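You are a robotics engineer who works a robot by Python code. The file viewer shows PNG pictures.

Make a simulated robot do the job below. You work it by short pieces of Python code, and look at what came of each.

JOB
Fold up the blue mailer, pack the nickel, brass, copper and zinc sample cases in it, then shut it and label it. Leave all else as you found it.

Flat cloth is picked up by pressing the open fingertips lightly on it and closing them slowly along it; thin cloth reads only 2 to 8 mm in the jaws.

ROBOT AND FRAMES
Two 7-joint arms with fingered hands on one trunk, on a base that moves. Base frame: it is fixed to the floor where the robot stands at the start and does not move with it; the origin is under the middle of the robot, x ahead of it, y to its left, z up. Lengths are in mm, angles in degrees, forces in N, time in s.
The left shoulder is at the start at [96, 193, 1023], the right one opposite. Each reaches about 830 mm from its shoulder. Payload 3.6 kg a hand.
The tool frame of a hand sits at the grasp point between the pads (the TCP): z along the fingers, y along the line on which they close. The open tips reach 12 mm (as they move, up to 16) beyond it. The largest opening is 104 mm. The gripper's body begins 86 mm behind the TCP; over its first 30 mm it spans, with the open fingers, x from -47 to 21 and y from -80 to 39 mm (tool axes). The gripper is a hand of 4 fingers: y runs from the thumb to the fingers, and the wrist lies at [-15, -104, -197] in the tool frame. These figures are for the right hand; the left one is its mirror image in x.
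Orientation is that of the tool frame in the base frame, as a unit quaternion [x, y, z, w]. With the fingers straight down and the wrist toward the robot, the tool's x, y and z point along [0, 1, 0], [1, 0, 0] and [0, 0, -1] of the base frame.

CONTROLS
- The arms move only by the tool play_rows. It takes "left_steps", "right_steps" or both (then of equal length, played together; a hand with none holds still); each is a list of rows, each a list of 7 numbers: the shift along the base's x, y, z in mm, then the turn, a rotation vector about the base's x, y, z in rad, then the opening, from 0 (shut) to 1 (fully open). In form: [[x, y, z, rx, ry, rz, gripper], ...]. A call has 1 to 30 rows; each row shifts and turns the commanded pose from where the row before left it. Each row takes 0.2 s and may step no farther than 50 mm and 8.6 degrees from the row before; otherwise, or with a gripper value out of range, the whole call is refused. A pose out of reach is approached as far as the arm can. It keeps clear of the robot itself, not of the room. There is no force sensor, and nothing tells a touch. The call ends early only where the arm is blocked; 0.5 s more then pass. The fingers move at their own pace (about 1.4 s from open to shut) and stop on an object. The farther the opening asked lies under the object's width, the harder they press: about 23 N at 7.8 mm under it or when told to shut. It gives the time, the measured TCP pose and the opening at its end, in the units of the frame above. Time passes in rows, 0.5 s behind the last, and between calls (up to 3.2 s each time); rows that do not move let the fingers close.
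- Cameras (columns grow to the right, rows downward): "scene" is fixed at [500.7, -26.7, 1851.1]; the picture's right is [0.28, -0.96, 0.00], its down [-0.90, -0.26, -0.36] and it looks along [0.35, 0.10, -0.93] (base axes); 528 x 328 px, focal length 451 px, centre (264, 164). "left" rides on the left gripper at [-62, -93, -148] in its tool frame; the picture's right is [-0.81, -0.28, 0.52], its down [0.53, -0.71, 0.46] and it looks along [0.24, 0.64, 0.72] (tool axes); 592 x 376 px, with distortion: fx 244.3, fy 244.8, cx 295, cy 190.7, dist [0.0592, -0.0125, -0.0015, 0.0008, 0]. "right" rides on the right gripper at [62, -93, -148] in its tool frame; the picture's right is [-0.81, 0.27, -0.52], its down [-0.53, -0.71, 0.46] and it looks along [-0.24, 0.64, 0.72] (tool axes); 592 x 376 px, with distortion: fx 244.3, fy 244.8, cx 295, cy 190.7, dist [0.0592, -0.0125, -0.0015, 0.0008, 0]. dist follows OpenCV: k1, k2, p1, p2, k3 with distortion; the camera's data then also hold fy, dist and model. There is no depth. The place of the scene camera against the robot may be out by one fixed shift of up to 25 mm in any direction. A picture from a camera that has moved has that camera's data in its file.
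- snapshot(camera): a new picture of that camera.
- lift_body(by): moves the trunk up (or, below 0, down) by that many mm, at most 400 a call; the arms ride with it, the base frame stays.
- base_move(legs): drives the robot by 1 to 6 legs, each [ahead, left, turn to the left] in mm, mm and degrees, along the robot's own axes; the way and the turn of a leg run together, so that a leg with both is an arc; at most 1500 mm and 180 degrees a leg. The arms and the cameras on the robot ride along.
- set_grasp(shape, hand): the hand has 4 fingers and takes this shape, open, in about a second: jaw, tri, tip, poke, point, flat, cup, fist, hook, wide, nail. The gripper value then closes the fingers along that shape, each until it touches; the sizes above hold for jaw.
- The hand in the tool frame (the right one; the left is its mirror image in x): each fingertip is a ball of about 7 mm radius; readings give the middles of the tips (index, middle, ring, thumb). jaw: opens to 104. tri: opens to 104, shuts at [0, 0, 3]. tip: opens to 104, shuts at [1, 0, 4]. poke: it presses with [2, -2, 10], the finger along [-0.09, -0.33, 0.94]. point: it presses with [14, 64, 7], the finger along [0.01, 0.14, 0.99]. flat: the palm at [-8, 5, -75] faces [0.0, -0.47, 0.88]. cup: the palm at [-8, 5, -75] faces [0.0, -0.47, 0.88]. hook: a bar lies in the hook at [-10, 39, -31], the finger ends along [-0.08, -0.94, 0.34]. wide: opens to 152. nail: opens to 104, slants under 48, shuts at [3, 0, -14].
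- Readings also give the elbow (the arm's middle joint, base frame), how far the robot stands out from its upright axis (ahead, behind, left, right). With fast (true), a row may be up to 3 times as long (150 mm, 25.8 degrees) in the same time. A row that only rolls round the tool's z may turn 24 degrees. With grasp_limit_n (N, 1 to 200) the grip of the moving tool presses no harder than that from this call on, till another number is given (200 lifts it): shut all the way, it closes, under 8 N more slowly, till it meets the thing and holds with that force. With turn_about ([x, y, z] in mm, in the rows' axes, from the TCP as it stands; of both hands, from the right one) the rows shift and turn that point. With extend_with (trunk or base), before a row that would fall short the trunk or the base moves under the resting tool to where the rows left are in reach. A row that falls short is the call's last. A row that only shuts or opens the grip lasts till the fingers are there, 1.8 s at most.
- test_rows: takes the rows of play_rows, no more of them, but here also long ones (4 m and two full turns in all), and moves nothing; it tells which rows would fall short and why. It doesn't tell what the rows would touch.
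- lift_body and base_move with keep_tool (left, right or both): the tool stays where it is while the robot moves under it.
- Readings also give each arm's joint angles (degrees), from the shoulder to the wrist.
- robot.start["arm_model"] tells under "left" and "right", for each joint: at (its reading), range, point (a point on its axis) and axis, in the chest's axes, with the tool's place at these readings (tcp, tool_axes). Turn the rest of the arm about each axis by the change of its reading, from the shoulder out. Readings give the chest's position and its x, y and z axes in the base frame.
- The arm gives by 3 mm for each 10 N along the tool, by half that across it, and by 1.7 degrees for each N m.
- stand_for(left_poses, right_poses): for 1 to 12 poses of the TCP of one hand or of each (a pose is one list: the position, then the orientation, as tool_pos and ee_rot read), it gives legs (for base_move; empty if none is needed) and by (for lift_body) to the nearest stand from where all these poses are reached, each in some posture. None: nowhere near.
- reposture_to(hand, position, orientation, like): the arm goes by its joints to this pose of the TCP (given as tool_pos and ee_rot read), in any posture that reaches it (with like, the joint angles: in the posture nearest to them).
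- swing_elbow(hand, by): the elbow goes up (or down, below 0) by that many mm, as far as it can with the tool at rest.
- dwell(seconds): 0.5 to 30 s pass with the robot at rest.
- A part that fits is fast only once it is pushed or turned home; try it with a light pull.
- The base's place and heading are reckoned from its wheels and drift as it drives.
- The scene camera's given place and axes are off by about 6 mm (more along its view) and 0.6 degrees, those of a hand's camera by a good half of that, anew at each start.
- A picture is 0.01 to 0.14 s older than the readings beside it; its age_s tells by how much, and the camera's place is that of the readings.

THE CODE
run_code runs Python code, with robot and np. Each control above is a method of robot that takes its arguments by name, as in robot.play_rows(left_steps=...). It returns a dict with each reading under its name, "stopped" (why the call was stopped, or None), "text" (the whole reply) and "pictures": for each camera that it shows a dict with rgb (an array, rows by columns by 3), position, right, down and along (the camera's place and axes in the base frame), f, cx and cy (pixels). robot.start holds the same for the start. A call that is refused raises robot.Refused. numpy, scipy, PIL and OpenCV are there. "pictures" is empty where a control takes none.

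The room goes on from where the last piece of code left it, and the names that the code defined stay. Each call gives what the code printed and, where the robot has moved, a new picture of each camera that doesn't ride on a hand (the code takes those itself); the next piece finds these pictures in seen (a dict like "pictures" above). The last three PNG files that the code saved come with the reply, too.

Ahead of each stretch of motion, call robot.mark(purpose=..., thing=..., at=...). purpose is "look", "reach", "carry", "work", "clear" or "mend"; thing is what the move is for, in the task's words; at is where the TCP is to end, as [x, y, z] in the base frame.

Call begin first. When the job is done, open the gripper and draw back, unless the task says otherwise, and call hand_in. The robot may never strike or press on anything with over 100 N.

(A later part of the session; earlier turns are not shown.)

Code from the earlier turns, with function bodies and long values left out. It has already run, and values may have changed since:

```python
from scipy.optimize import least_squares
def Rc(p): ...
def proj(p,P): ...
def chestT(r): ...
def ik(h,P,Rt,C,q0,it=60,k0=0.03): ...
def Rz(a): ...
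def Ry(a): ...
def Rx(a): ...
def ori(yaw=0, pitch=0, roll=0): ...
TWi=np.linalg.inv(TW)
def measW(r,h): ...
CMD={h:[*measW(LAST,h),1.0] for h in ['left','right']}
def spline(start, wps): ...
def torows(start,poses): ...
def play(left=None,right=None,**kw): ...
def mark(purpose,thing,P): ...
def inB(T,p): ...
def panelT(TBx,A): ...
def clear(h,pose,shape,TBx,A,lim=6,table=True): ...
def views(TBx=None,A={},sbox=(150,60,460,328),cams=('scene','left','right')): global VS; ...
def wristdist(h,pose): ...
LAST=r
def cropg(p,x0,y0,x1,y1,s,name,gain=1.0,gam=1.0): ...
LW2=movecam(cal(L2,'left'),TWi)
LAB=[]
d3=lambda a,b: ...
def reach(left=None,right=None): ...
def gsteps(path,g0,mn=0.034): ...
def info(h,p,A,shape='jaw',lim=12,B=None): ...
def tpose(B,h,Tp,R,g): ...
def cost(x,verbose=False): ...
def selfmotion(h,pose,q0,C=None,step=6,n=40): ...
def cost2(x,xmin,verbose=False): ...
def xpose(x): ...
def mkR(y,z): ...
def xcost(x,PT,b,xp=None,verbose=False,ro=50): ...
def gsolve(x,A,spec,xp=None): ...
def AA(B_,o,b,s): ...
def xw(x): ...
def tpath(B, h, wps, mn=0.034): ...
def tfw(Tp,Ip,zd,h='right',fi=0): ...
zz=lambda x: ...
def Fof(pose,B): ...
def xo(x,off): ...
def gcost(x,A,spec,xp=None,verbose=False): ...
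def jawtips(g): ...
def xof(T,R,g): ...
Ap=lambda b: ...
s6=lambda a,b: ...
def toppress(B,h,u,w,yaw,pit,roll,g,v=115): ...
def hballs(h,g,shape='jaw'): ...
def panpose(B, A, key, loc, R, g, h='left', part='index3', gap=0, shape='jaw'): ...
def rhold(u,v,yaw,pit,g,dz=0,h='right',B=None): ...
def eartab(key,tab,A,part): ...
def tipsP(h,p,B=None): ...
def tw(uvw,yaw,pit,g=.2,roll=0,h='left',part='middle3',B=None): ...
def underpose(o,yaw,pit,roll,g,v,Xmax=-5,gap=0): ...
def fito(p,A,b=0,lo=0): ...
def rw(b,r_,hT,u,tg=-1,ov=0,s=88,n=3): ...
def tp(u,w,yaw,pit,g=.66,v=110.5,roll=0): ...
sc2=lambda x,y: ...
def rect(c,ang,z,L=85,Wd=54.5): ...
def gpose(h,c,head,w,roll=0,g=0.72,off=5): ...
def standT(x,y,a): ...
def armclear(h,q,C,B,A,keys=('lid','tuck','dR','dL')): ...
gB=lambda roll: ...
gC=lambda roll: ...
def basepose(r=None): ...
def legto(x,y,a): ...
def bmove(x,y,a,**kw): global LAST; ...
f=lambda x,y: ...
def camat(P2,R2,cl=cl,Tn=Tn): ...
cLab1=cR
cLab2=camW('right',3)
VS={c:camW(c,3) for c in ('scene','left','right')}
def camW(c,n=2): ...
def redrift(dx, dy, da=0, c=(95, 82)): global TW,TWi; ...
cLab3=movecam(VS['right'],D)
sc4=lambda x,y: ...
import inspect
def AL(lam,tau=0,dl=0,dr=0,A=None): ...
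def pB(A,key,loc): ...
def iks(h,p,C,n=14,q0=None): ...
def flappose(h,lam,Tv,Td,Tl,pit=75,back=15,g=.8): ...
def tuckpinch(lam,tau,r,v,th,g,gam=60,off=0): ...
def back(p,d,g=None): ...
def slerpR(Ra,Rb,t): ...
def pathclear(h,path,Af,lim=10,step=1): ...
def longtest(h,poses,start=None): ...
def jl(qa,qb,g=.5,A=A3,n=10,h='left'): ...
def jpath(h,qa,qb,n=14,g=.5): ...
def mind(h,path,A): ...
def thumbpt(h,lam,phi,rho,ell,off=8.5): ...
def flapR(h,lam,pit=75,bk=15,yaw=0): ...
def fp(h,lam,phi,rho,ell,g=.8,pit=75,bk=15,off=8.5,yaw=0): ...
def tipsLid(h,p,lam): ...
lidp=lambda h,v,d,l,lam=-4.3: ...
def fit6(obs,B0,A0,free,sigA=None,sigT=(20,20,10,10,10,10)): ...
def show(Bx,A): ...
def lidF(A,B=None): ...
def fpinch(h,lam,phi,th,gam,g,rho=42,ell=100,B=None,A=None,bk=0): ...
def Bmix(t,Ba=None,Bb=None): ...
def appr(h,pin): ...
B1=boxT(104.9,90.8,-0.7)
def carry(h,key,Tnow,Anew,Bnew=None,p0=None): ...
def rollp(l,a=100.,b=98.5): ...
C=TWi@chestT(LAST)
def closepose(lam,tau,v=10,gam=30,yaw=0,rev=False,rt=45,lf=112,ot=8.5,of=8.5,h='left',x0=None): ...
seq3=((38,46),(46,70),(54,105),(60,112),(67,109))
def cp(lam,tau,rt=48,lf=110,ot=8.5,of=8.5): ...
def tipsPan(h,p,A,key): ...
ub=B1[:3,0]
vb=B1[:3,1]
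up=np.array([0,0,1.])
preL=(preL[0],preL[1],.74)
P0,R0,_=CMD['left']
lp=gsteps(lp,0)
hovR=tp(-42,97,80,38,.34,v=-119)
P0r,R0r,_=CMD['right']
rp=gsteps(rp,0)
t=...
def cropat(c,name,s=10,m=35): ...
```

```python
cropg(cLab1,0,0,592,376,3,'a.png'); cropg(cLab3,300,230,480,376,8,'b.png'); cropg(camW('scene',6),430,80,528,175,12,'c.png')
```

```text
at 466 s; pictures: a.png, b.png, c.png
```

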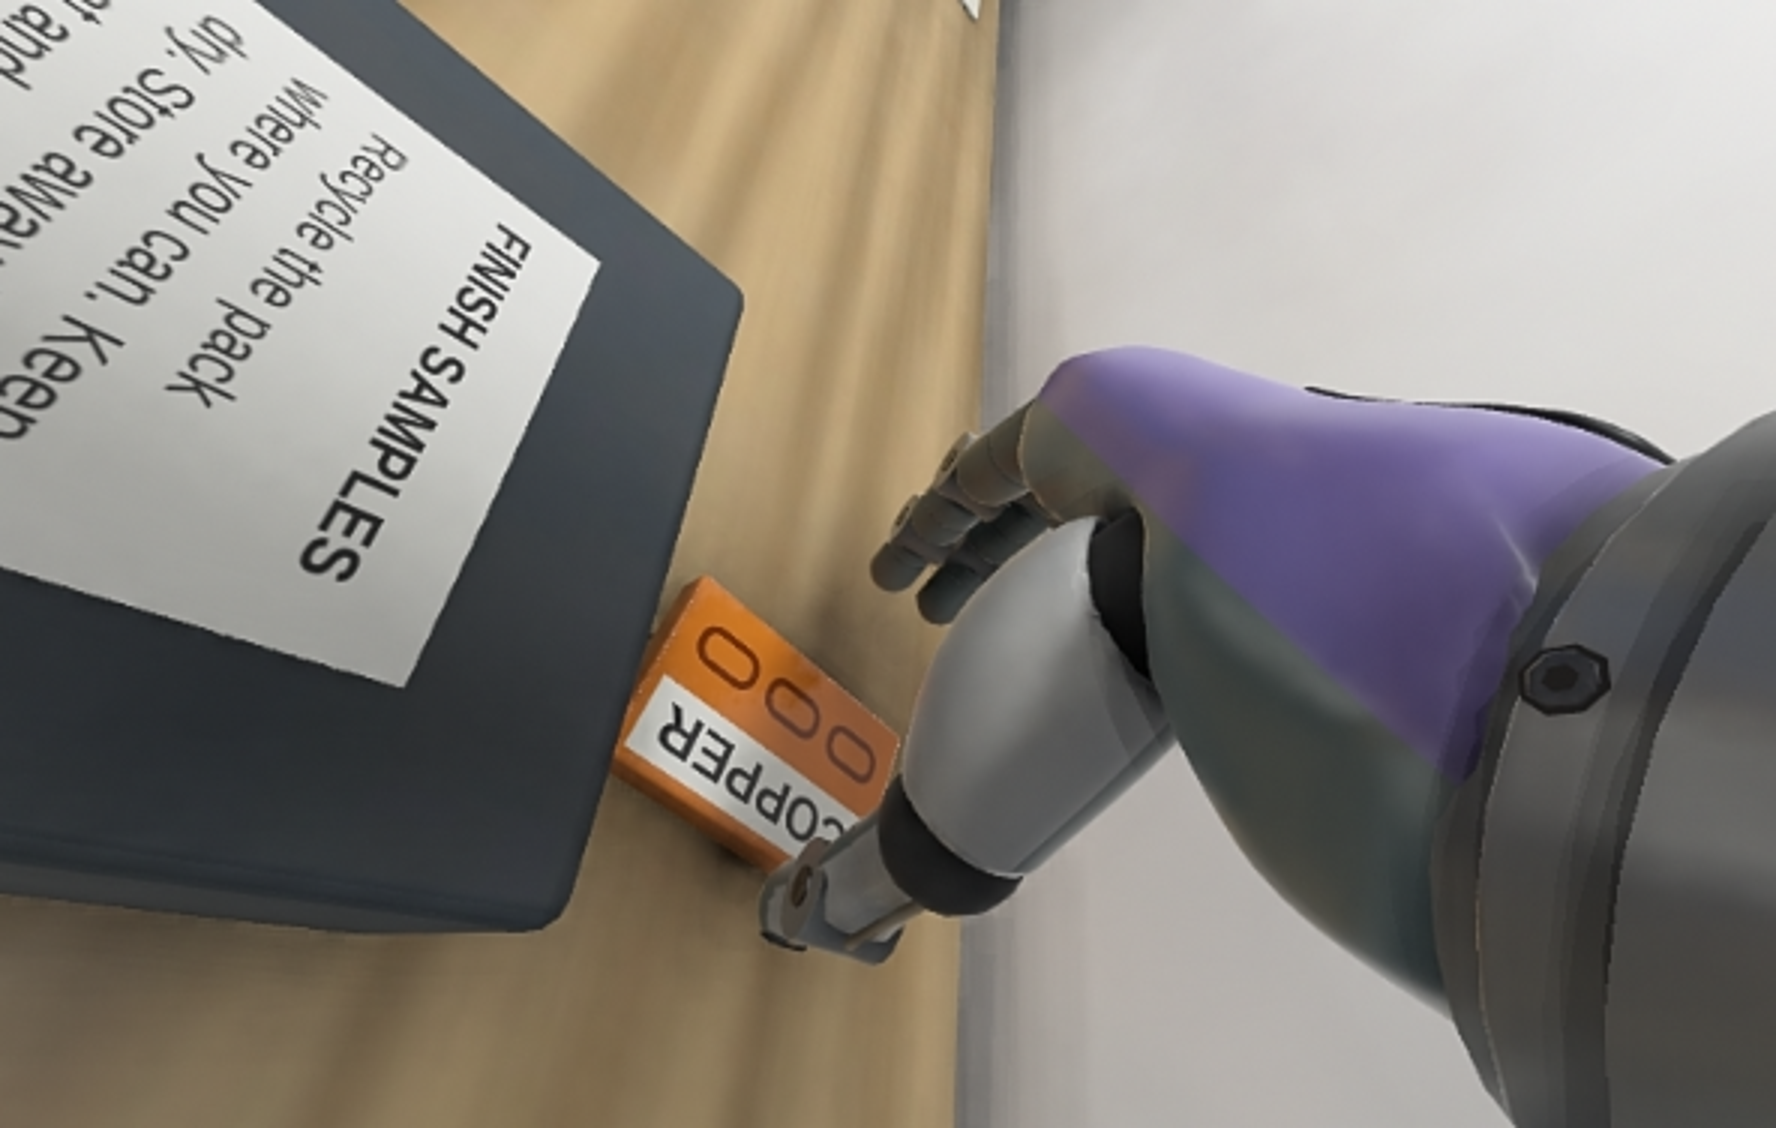

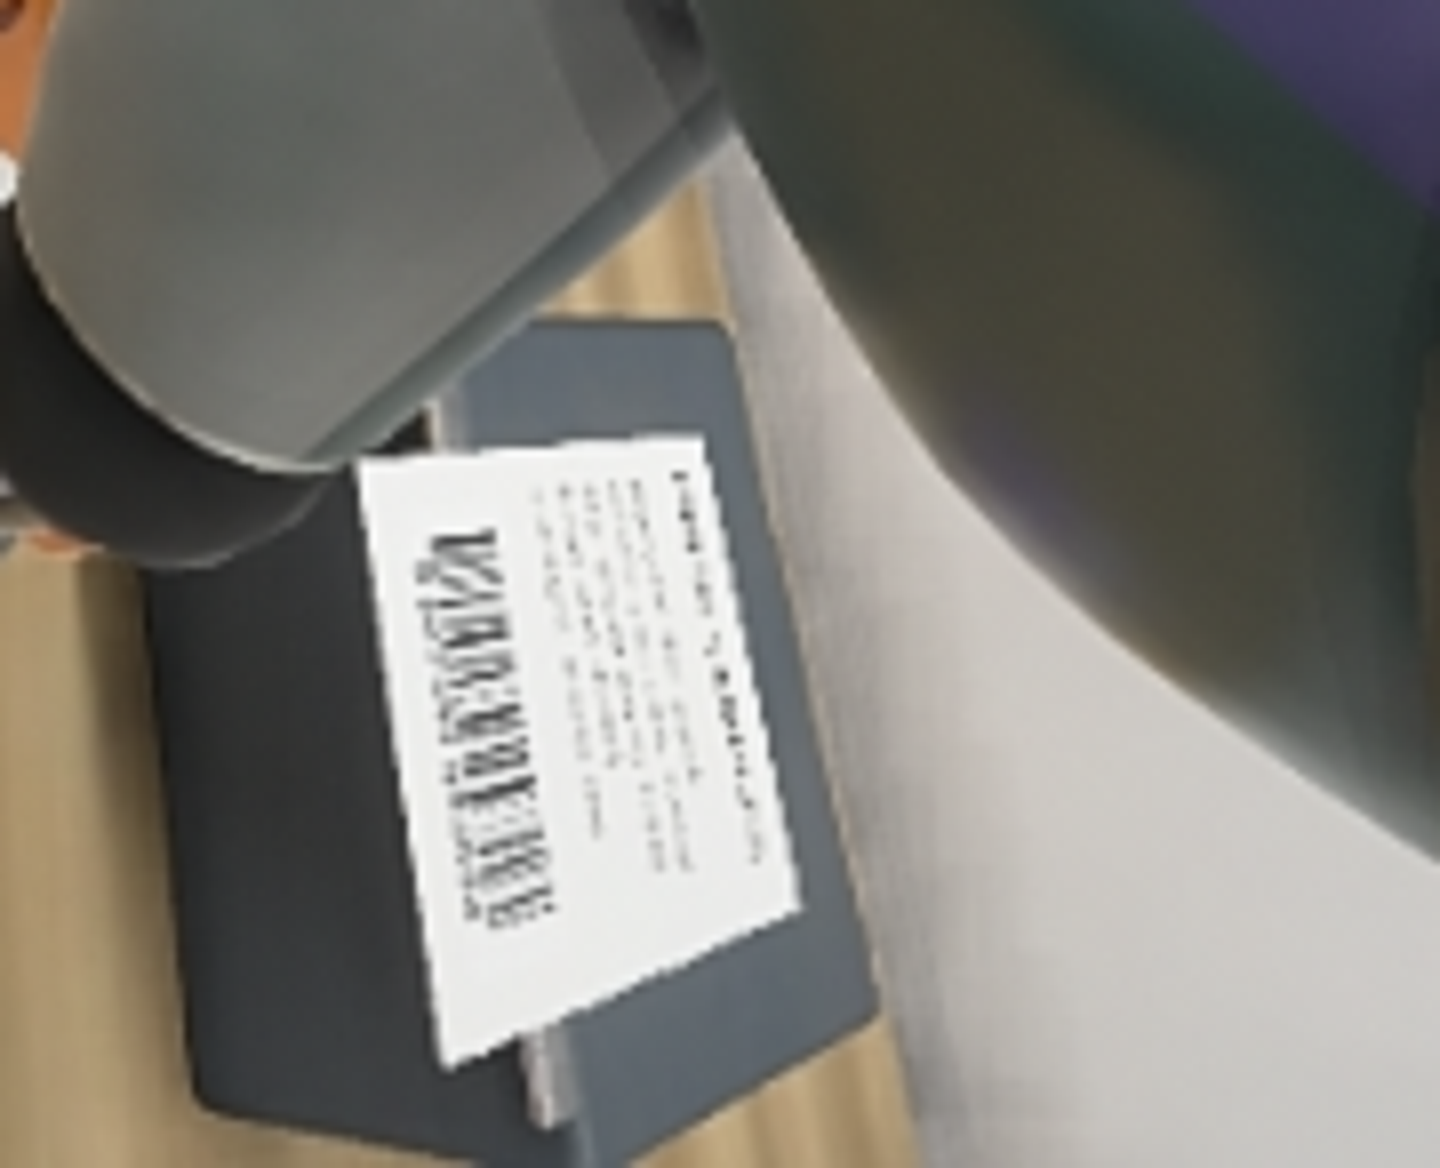

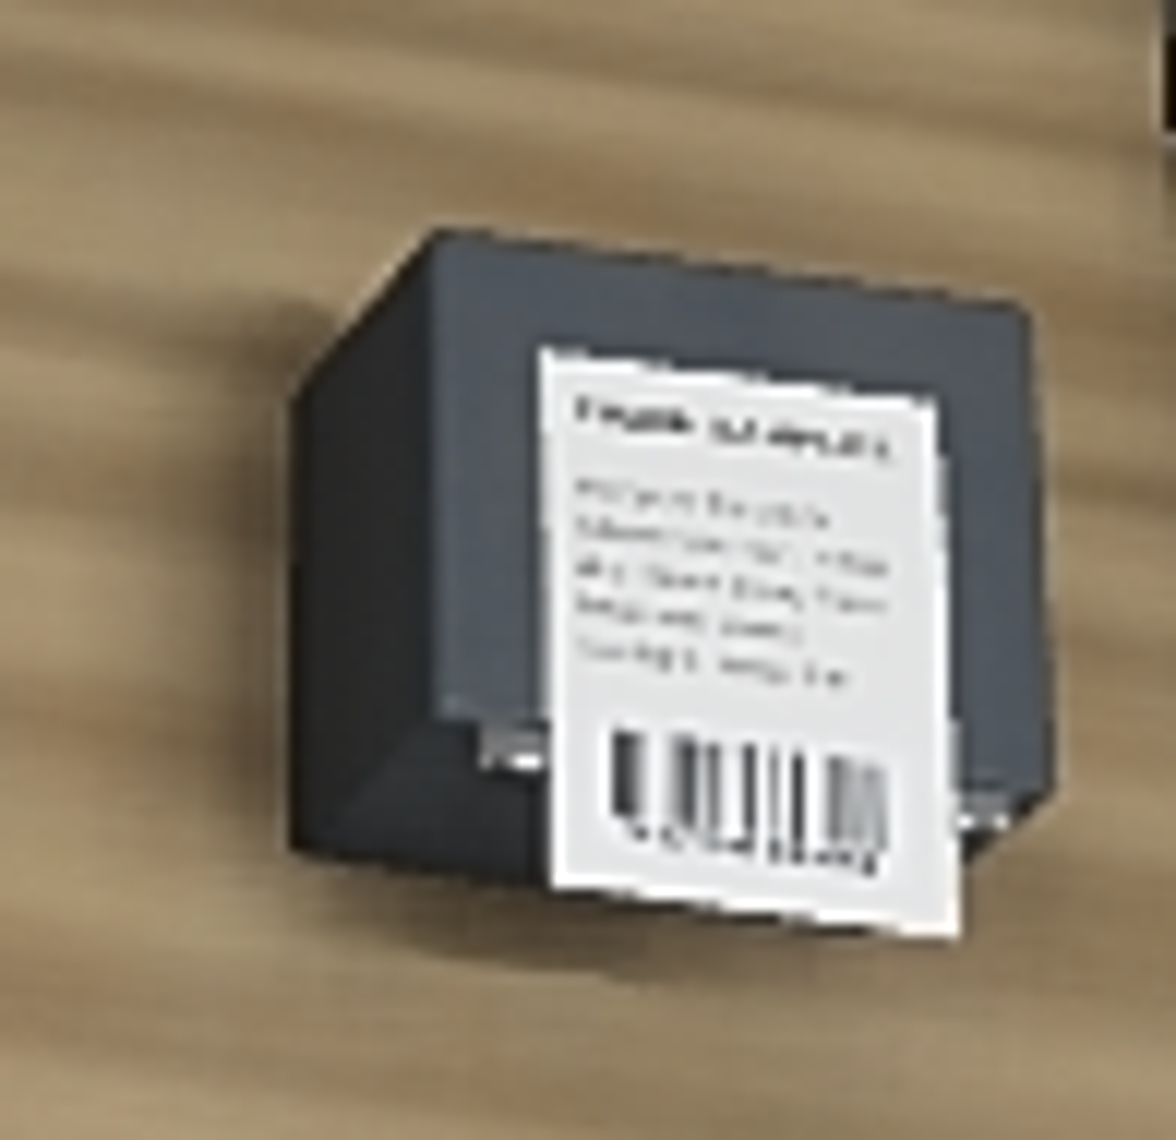

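```python
def labpose(c,yaw,pit,flip,g):
    # c: pinch centre; flip: thumb on top
    R=ori(yaw,pit)
    if flip: R=R@Rz(180)
    return (np.array(c,float)-R@np.array([0,-.5,3.5]),R,g)
C=TWi@chestT(LAST)
for flip,pit,pit2 in ((False,63,63),(True,90,70),(True,100,80)):
  for yaw in (0,20,-20):
    pk=labpose((318,-430,73),yaw,pit,flip,.2); pl=labpose((60,68,112),yaw,pit2,flip,0)
    print(flip,pit,yaw,info('right',pk,AL(90,90,90,90)),'|',wristdist('right',pl),clear('right',pl,'jaw',B1,AL(90,90,90,90),lim=15))
    for q,m,el in [x for x in iks('right',pk,C,10) if x[0][1]<90][:3]:
        q0_=q.copy(); mm=m
        for t in np.linspace(.1,1,10):
            P=pk[0]*(1-t)+pl[0]*t+[0,0,60*np.sin(np.pi*t)]; q,e,m=ik('right',P,slerpR(pk[1],pl[1],t),C,q,it=25); mm=min(mm,m-e[0])
        print('      ',q0_.round(0).astype(int).tolist(),'->',q.round(0).astype(int).tolist(),round(mm),el.round(0))
```

```text
False 63 0 P[ 315. -430.   75.] g0.20 wr[  92. -445.   72.] wd600 {} {'disp': (6, 'index3'), 'label': (0, 'th3')} | 341 {'F': (13.6, 'th2', 'in'), 'lid': (11.0, 'th2', 'out'), 'tuck': (12.6, 'th2', 'in')}
       [79, 45, -95, 22, -105, -54, -151] -> [121, -23, -147, 124, 39, -115, -172] -244 [-104. -307.  233.]
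       [73, 24, 66, 22, 83, -58, -124] -> [-9, -13, -25, 122, 37, 15, -62] 9 [ -90. -261.  202.]
       [65, 32, 15, 22, -40, 48, 51] -> [2, 4, -37, 122, -105, -33, 88] 15 [-109. -279.  198.]
False 63 20 P[ 315. -431.   75.] g0.20 wr[ 111. -521.   72.] wd658 {} {'disp': (5, 'middle3'), 'label': (0, 'th3')} | 321 {'F': (13.6, 'th2', 'in'), 'lid': (11.0, 'th2', 'out'), 'tuck': (12.7, 'th2', 'in')}
False 63 -20 P[ 315. -429.   75.] g0.20 wr[ 101. -367.   72.] wd566 {} {'disp': (5, 'index3'), 'label': (0, 'th3')} | 387 {'F': (13.7, 'th2', 'in'), 'lid': (11.0, 'th2', 'out'), 'tuck': (12.9, 'th2', 'in')}
       [69, 51, -70, 52, 104, 46, -22] -> [20, 5, -57, 111, 80, 75, -101] 19 [-140. -332.  229.]
       [58, 46, -43, 52, 87, 36, -24] -> [16, 3, -54, 111, 77, 70, -101] 19 [-155. -319.  198.]
       [53, 40, -24, 52, 69, 29, -21] -> [14, 0, -51, 111, 74, 67, -100] 19 [-161. -300.  175.]
True 90 0 P[ 314. -430.   72.] g0.20 wr[ 118. -415.  177.] wd554 {} {'disp': (6, 'middle3'), 'label': (4, 'index3')} | 295 {'F': (4.1, 'middle2', 'out'), 'lid': (3.8, 'middle2', 'out'), 'tuck': (5.0, 'middle2', 'out')}
       [90, 61, -89, 58, -72, 11, -19] -> [107, 19, -106, 133, -139, 97, 115] 6 [-138. -368.  304.]
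       [98, 61, -104, 58, -51, 7, -32] -> [103, 20, -103, 133, 39, -100, -67] -9 [-129. -367.  320.]
       [72, 11, 57, 58, 14, -64, 117] -> [12, -23, -32, 133, -43, -94, 172] -27 [ -67. -192.  184.]
True 90 20 P[ 315. -431.   72.] g0.20 wr[ 124. -484.  177.] wd600 {} {'disp': (5, 'index3'), 'label': (4, 'index3'), 'chrome': (15, 'middle1')} | 267 {'F': (4.4, 'middle2', 'out'), 'lid': (4.3, 'middle2', 'out'), 'tuck': (5.3, 'middle2', 'out')}
       [91, 28, 94, 23, -17, -67, 85] -> [170, -23, 147, 144, -17, -65, 34] -395 [ -57. -279.  270.]
       [81, 47, -49, 23, -57, 49, -79] -> [90, 33, -91, 139, -149, 92, 81] 3 [ -98. -323.  267.]
       [88, 50, -81, 23, -26, 45, -85] -> [94, 33, -95, 139, -148, 90, 84] 3 [ -95. -327.  281.]
True 90 -20 P[ 315. -429.   72.] g0.20 wr[ 135. -347.  177.] wd533 {} {'disp': (1, 'ring3'), 'label': (4, 'index3')} | 340 {'F': (4.7, 'ring1', 'out'), 'lid': (2.7, 'middle2', 'out'), 'tuck': (3.6, 'middle2', 'out')}
       [76, 57, -65, 67, 29, -31, -122] -> [112, 9, -108, 123, 53, -101, -44] 9 [-140. -355.  268.]
       [79, -3, 69, 67, -9, -50, 128] -> [11, -23, -34, 123, -61, -92, 172] -61 [ -40. -118.  199.]
       [99, -5, 103, 67, -21, -44, 99] -> [170, -23, 147, 144, 30, -58, 61] -525 [   3. -111.  281.]
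True 100 0 P[ 315. -430.   72.] g0.20 wr[ 103. -415.  140.] wd557 {} {'disp': (3, 'middle3'), 'label': (3, 'index3'), 'chrome': (13, 'index1')} | 290 {'F': (-3.1, 'middle2', 'out'), 'lid': (-1.9, 'middle2', 'out'), 'tuck': (-1.8, 'middle2', 'out')}
       [53, 45, -14, 56, -101, 25, -38] -> [105, 16, -112, 134, -153, 103, 120] -20 [-166. -321.  194.]
       [76, 60, -74, 56, -12, 5, -87] -> [86, 21, -96, 134, 15, -110, -79] 4 [-150. -362.  272.]
       [78, 60, -77, 56, 4, 5, -100] -> [83, 21, -94, 134, 13, -111, -82] 4 [-148. -363.  276.]
True 100 20 P[ 315. -431.   72.] g0.20 wr[ 110. -490.  140.] wd607 {} {'disp': (2, 'index3'), 'label': (3, 'index3'), 'chrome': (6, 'middle1')} | 258 {'F': (-3.1, 'middle2', 'out'), 'lid': (-1.8, 'middle2', 'out'), 'tuck': (-0.8, 'middle2', 'out')}
True 100 -20 P[ 315. -429.   72.] g0.20 wr[ 121. -342.  140.] wd535 {} {'disp': (-2, 'ring3'), 'label': (3, 'index3')} | 342 {'F': (-4.0, 'ring1', 'in'), 'lid': (-4.9, 'middle2', 'out'), 'tuck': (-3.5, 'middle2', 'out')}
       [75, 57, -70, 66, 0, -26, -92] -> [106, 6, -110, 122, 41, -112, -43] -3 [-142. -353.  262.]
       [64, 53, -50, 66, 4, -26, -109] -> [103, 7, -107, 122, 39, -114, -45] -15 [-154. -343.  232.]
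       [79, -5, 77, 66, 6, -42, 110] -> [-1, -23, -37, 123, -68, -71, 172] -54 [ -42. -109.  196.]
at 466 s; pictures: none, as the robot has not moved
```

```python
def cp(lam,tau,rt=48,lf=110,ot=8.5,of=8.5): return closepose(lam,tau,66,45,30,True,rt,lf,ot,of)[0]
print([min(x[0] for k,x in clear('left',cp(l,t),'jaw',B1,AL(l,t,90,90),lim=30).items() if k in('dL','F')) for l,t in seq3])
preL=back(cp(38,46),70); preL=(preL[0],preL[1],.74)
RyW=lambda a:B1[:3,:3]@Ry(a)@B1[:3,:3].T
def mkL(a1,a2,y2,a3,y3):
    p=[(P0,R0,.14),(P0,R0,.26)]+spline([P0,R0,.26],[(P0-ub*38+vb*6+up*6,RyW(a1)@R0,.26,3),(P0-ub*52+vb*66+up*18,Rz(-y2)@RyW(a2)@R0,.26,4),(P0-ub*28+vb*92+up*85,Rz(-y3)@RyW(a3)@R0,.5,5),(*preL,7)])
    p=gsteps(p,0); p[-1]=preL; return p
for par in ((8,20,0,45,15),(12,25,0,50,10),(12,28,5,55,25),(5,15,-5,45,5)):
    lp=mkL(*par); print(par,len(lp),round(mind('left',lp[4:],AL(44,46,90,90)),1),round(mind('left',lp[4:],AL(25,46,90,90)),1),longtest('left',lp[1:]+[cp(l,t) for l,t in seq3]).split('\n')[0][:160])
waitR=(np.array([110,-170,125.]),ori(-10,58),.34)
def mkR(a1,a2,t2):
    p=[(P0r,R0r,.14),(P0r,R0r,.26)]+spline([P0r,R0r,.26],[(P0r-ub*40-vb*6+up*6,RyW(a1)@R0r,.26,3),(P0r-ub*52-vb*66+up*10,slerpR(RyW(a2)@R0r,waitR[1],t2),.26,4),(*waitR,10)])
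    p=gsteps(p,0); p[-1]=waitR; return p
pk=labpose((318,-430,73),-20,60,False,.2); pl=labpose((60,68,112),-20,60,False,0)
for par in ((0,0,0),(0,0,.2),(10,22,0),(10,22,.2),(-5,-8,.1)):
    rp=mkR(*par); print(par,len(rp),round(mind('right',rp[4:],AL(44,46,90,90)),1),longtest('right',rp[1:]+[back(pk,50),pk,((pk[0]+pl[0])/2+[0,0,60],pk[1],0),pl]).split('\n')[0][:160])
```

```text
[17.2, 14.0, 4.9, 3.2, 3.9]
(8, 20, 0, 45, 15) 21 10.0 2.6 every row is in reach
(12, 25, 0, 50, 10) 21 9.8 2.6 every row is in reach
(12, 28, 5, 55, 25) 21 9.8 2.6 every row is in reach
(5, 15, -5, 45, 5) 21 10.1 2.6 left hand would fall short: row 9, 10, 11 (row 9: joint 4 at its end (1 is at the shoulder); short by 4.0 mm and 2.0 degrees; another posture of the arm reaches
(0, 0, 0) 19 9.6 every row is in reach
(0, 0, 0.2) 19 9.8 every row is in reach
(10, 22, 0) 19 10.7 right hand would fall short: row 6, 7, 8 (row 6: joint 4 at its end (1 is at the shoulder); short by 7.0 mm and 2.0 degrees; another posture of the arm reaches 
(10, 22, 0.2) 19 5.5 every row is in reach
(-5, -8, 0.1) 19 9.3 every row is in reach
at 466 s; pictures: scene
```

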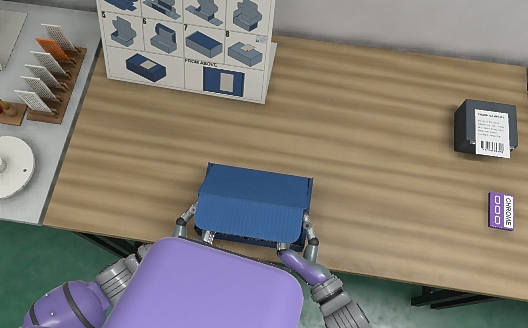

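```python
def camof(h,p):
    c=dict(VS[h]); P,R=measW(LAST,h); M=p[1]@R.T
    c['position']=M@(c['position']-P)+p[0]
    for k in ('right','down','along'): c[k]=M@c[k]
    return c
pts=np.array([inB(B1,x) for x in ([-79,-110,77],[-79,110,77],[-55,-103,150],[-66,-95,80])])
Rw=ori(-10,58)
for t in (.3,.5,.7,1.):
    for P in ((130,-160,135),(100,-170,130)):
        p=(np.array(P,float),slerpR(R0r,Rw,t),.34); c=camof('right',p); print(t,P,c['position'].round(0),proj(c,pts).round(0).tolist(),info('right',p,AL(44,46,90,90),lim=30))
```

```text
0.3 (130, -160, 135) [ -28. -198.   58.] [[264.0, -124.0], [266.0, -252.0], [354.0, -2.0], [261.0, -98.0]] P[ 130. -160.  135.] g0.34 wr[ -80. -234.  122.] wd360 {} {}
0.3 (100, -170, 130) [ -58. -208.   53.] [[255.0, -52.0], [259.0, -192.0], [333.0, 31.0], [254.0, -39.0]] P[ 100. -170.  130.] g0.34 wr[-110. -244.  117.] wd351 {} {}
0.5 (130, -160, 135) [ -35. -155.   64.] [[119.0, -210.0], [nan, nan], [296.0, -65.0], [128.0, -177.0]] P[ 130. -160.  135.] g0.34 wr[ -88. -204.  118.] wd349 {} {}
0.5 (100, -170, 130) [ -65. -165.   59.] [[144.0, -103.0], [nan, nan], [279.0, -20.0], [148.0, -90.0]] P[ 100. -170.  130.] g0.34 wr[-118. -214.  113.] wd340 {} {}
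0.7 (130, -160, 135) [ -37. -115.   85.] [[nan, nan], [nan, nan], [195.0, -124.0], [nan, nan]] P[ 130. -160.  135.] g0.34 wr[ -93. -174.  125.] wd335 {} {}
0.7 (100, -170, 130) [ -67. -125.   80.] [[-44.0, -104.0], [nan, nan], [192.0, -63.0], [-29.0, -104.0]] P[ 100. -170.  130.] g0.34 wr[-123. -184.  120.] wd324 {} {}
1.0 (130, -160, 135) [-28. -74. 135.] [[nan, nan], [nan, nan], [-110.0, -95.0], [nan, nan]] P[ 130. -160.  135.] g0.34 wr[ -91. -136.  151.] wd309 {} {}
1.0 (100, -170, 130) [-58. -84. 130.] [[nan, nan], [nan, nan], [-44.0, -46.0], [nan, nan]] P[ 100. -170.  130.] g0.34 wr[-121. -146.  146.] wd296 {} {}
at 466 s; pictures: none, as the robot has not moved
```

```python
preL=(preL[0]+[0,4,6],preL[1],.74); lp=mkL(12,28,5,55,25)
waitR=(P0r-ub*46-vb*88+up*26,Rz(6)@R0r,.26)
rp=[(P0r,R0r,.14),(P0r,R0r,.26)]+spline([P0r,R0r,.26],[(P0r-ub*40-vb*6+up*6,R0r,.26,3),(*waitR,6)])
print(proj(camof('right',waitR),pts).round(0).tolist(),round(mind('right',rp[4:],AL(44,46,90,90)),1),round(mind('left',lp[4:],AL(30,46,90,90)),1))
print(longtest('right',rp+[((waitR[0]+back(pk,50)[0])/2,slerpR(waitR[1],pk[1],.6),.3),back(pk,50),pk,((pk[0]+pl[0])/2+[0,0,60],pk[1],0),pl]).split('\n')[0][:160])
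t=reach(left=lp,right=rp); print(t)
if t.startswith('every'):
    mark('reach','tuck flap of the blue mailer',preL[0])
    r=play(left=lp,right=rp)
    views(B1,AL(40,46,90,90),sbox=(120,60,430,328))
```

```text
[[255.0, 121.0], [304.0, 64.0], [303.0, 181.0], [256.0, 127.0]] 7.6 19.1
every row is in reach
every row is in reach
t 472.8 stopped: None chest [333.2, 2.1, 1196.1]
left W [ 92.37 194.62 246.02] err [ 0.6  -1.4  -0.73] [ 0.12 -0.18  0.05] w 75.7 q [-43.3, 141.2, 45.5, 76.7, 6.1, 92.1, 29.3] 
   tips [[-6.5, 45.4, 3.9], [11.3, 45.5, 3.9], [27.4, 46.2, 0.5], [0.1, -46.2, 3.2]]
right W [ 31.17 -96.96 143.12] err [-0.25  1.17 -2.43] [ 0.19  0.18 -0.16] w 26.6 q [-13.7, 71.1, -8.5, 132.5, -133.5, -23.0, 82.7] 
   tips [[6.2, 21.0, 3.9], [-11.2, 20.3, 4.7], [-28.0, 21.1, -0.2], [-0.1, -21.7, 2.6]]
at 473 s; pictures: scene, a.png, b.png, c.png
```

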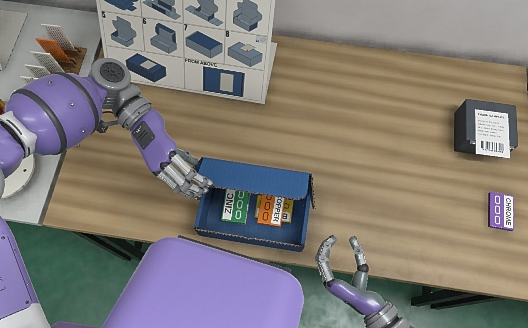

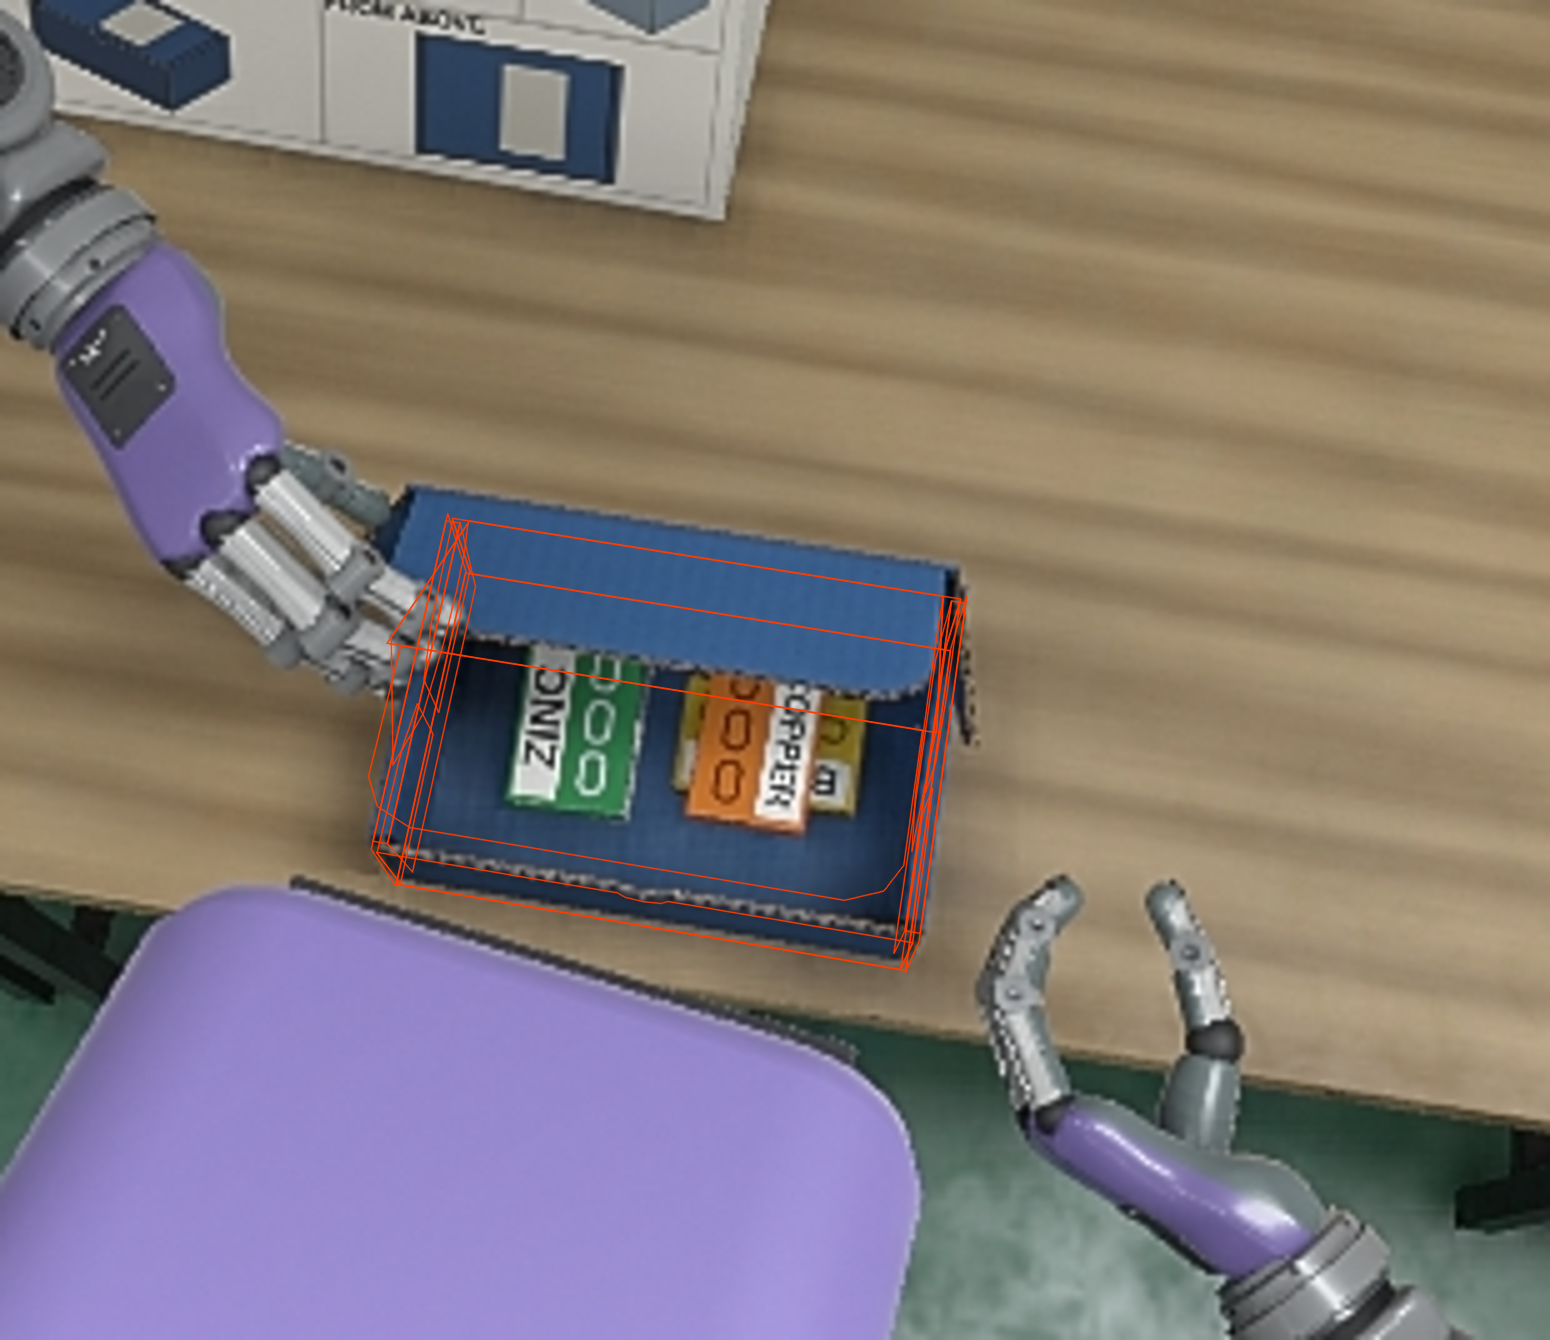

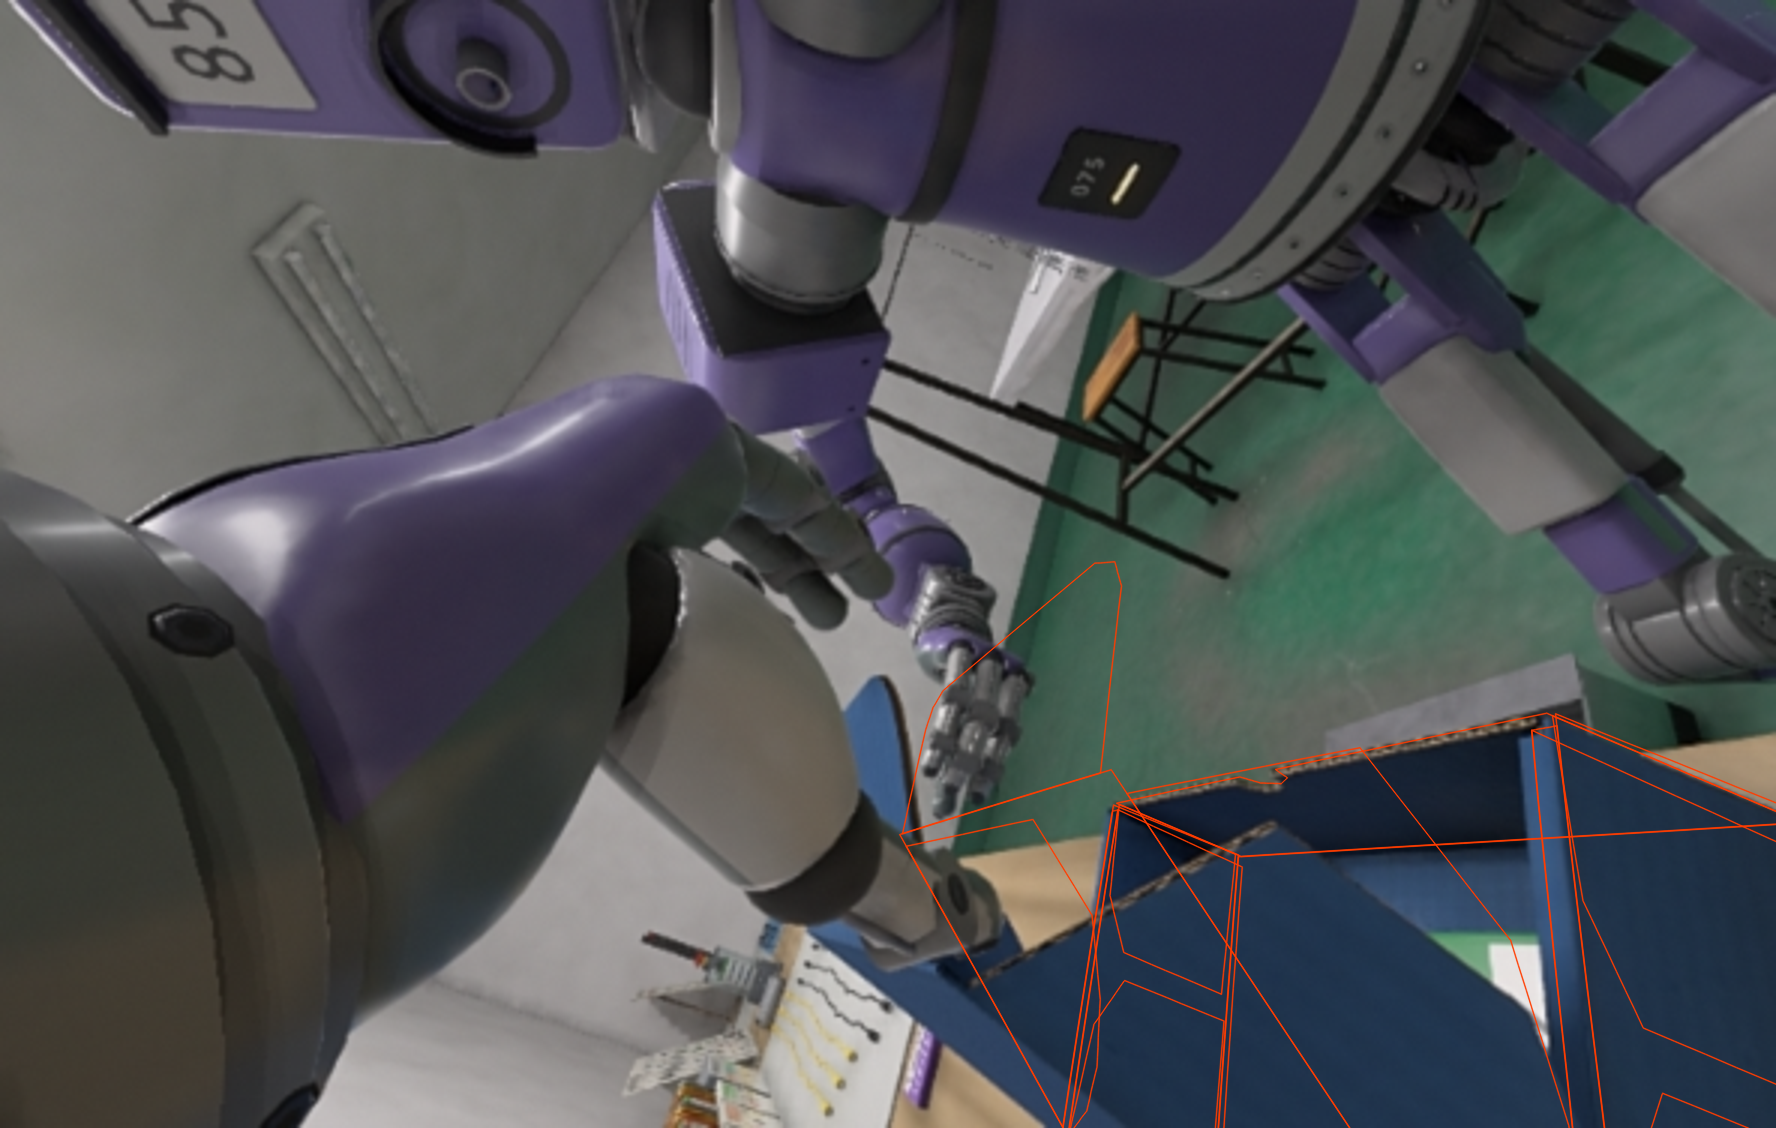

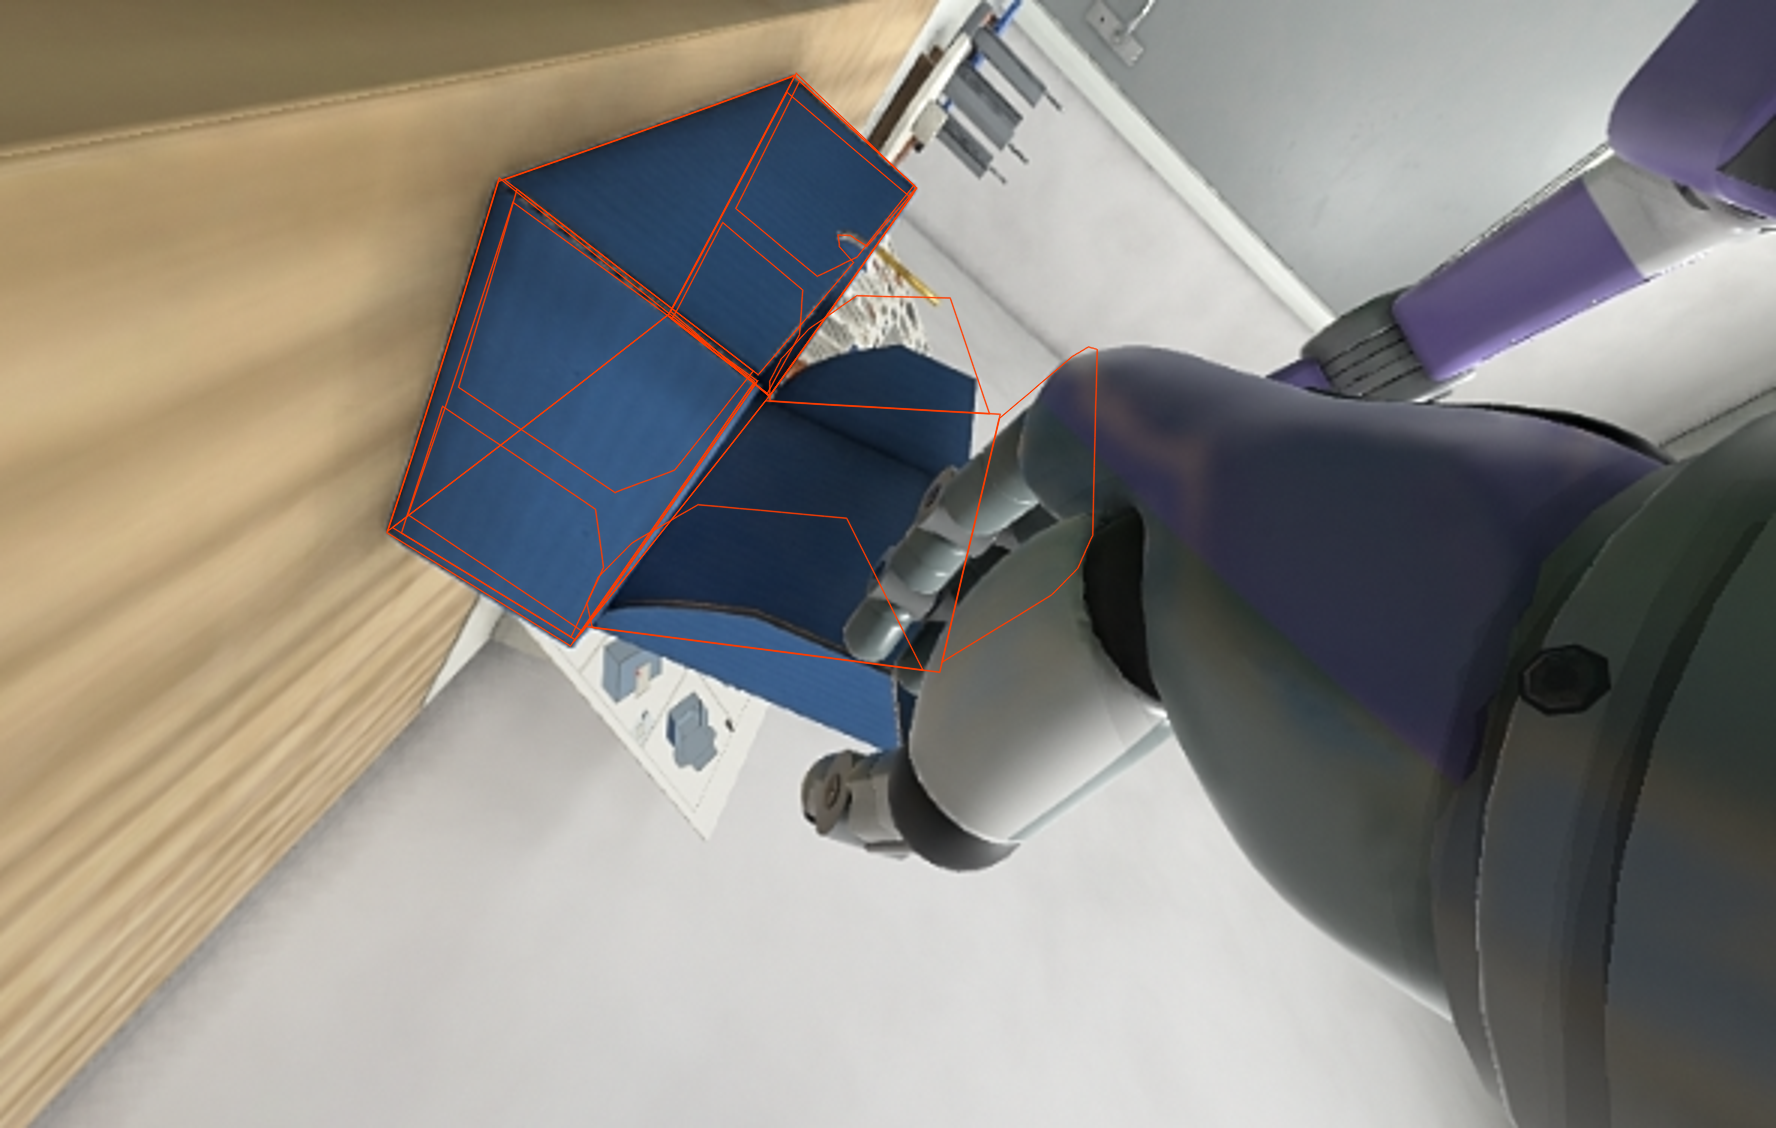

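```python
L_,R_,S_=VS['left'],VS['right'],VS['scene']
obs=[(S_,'F',(-154.7,-116.5,0),sc2(918,933)),(S_,'F',(-154.7,116.5,0),sc2(376,847)),(S_,'lid',(305.5,-108.5,0),sc2(958,568)),(S_,'lid',(305.5,108.5,0),sc2(408,487)),(S_,'tuck',(377,-83,0),sc2(880,697)),(S_,'dR',(274.5,-176,0),sc2(973,744)),
(L_,'F',(-154.7,116.5,0),d3(1546,717)),(L_,'F',(-154.7,-116.5,0),d3(1117,806)),(L_,'dL',(274.5,176,0),d3(1275,823)),(L_,'dL',(299,108.5,0),d3(975,982)),
(R_,'F',(-154.7,116.5,0),d3(914,186)),(R_,'oR',(78.5,-119,-1.5),d3(387,531)),(R_,'oR',(-78.5,-119,-1.5),d3(498,179)),(R_,'oR',(78.5,-196.5,-1.5),d3(570,647)),(R_,'dL',(221,176,0),d3(901,345)),(R_,'dL',(274.5,176,0),d3(975,380)),(R_,'dR',(221,-176,0),d3(762,614))]
Bt,A4=fit6(obs,B1,AL(17,46,72,72),['B','lid','tuck','dL','dR'],{'B':3},sigT=(20,20,.5,.2,.2,10))
show(Bt,A4); print(clear('left',(*measW(LAST,'left'),.74),'jaw',Bt,A4,lim=20),clear('right',(*measW(LAST,'right'),.26),'jaw',Bt,A4,lim=20))
```

```text
d [ 0.5  0.3  0.1 -0.   0.   0. ] {'B': 91.5, 'lid': 14.4, 'tuck': 46.6, 'dL': 54.4, 'dR': 76.6} lam 15.9 res [-1.2, 1.6, -0.1, 0.7, 0.6, 1.3, -0.4, -0.0, -0.7, -0.1, -0.5, 1.3, 0.6, -1.0, -0.3, -0.8, 1.3, -1.0, -2.3, 2.5, 0.6, 0.6, -0.8, 1.4, -0.7, 0.7, -0.5, 0.4, 0.6, 0.2, 1.0, 0.5, -1.9, -0.1]
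 base corners [[26.5, -26.9, -1.1], [181.5, -28.8, -1.2], [184.3, 209.2, -1.3], [29.3, 211.1, -1.2]]
{'lid': (6.3, 'th3', 'in'), 'tuck': (6.3, 'th3', 'in'), 'dL': (8.4, 'th3', 'out')} {}
at 473 s; pictures: a.png, b.png, c.png
```

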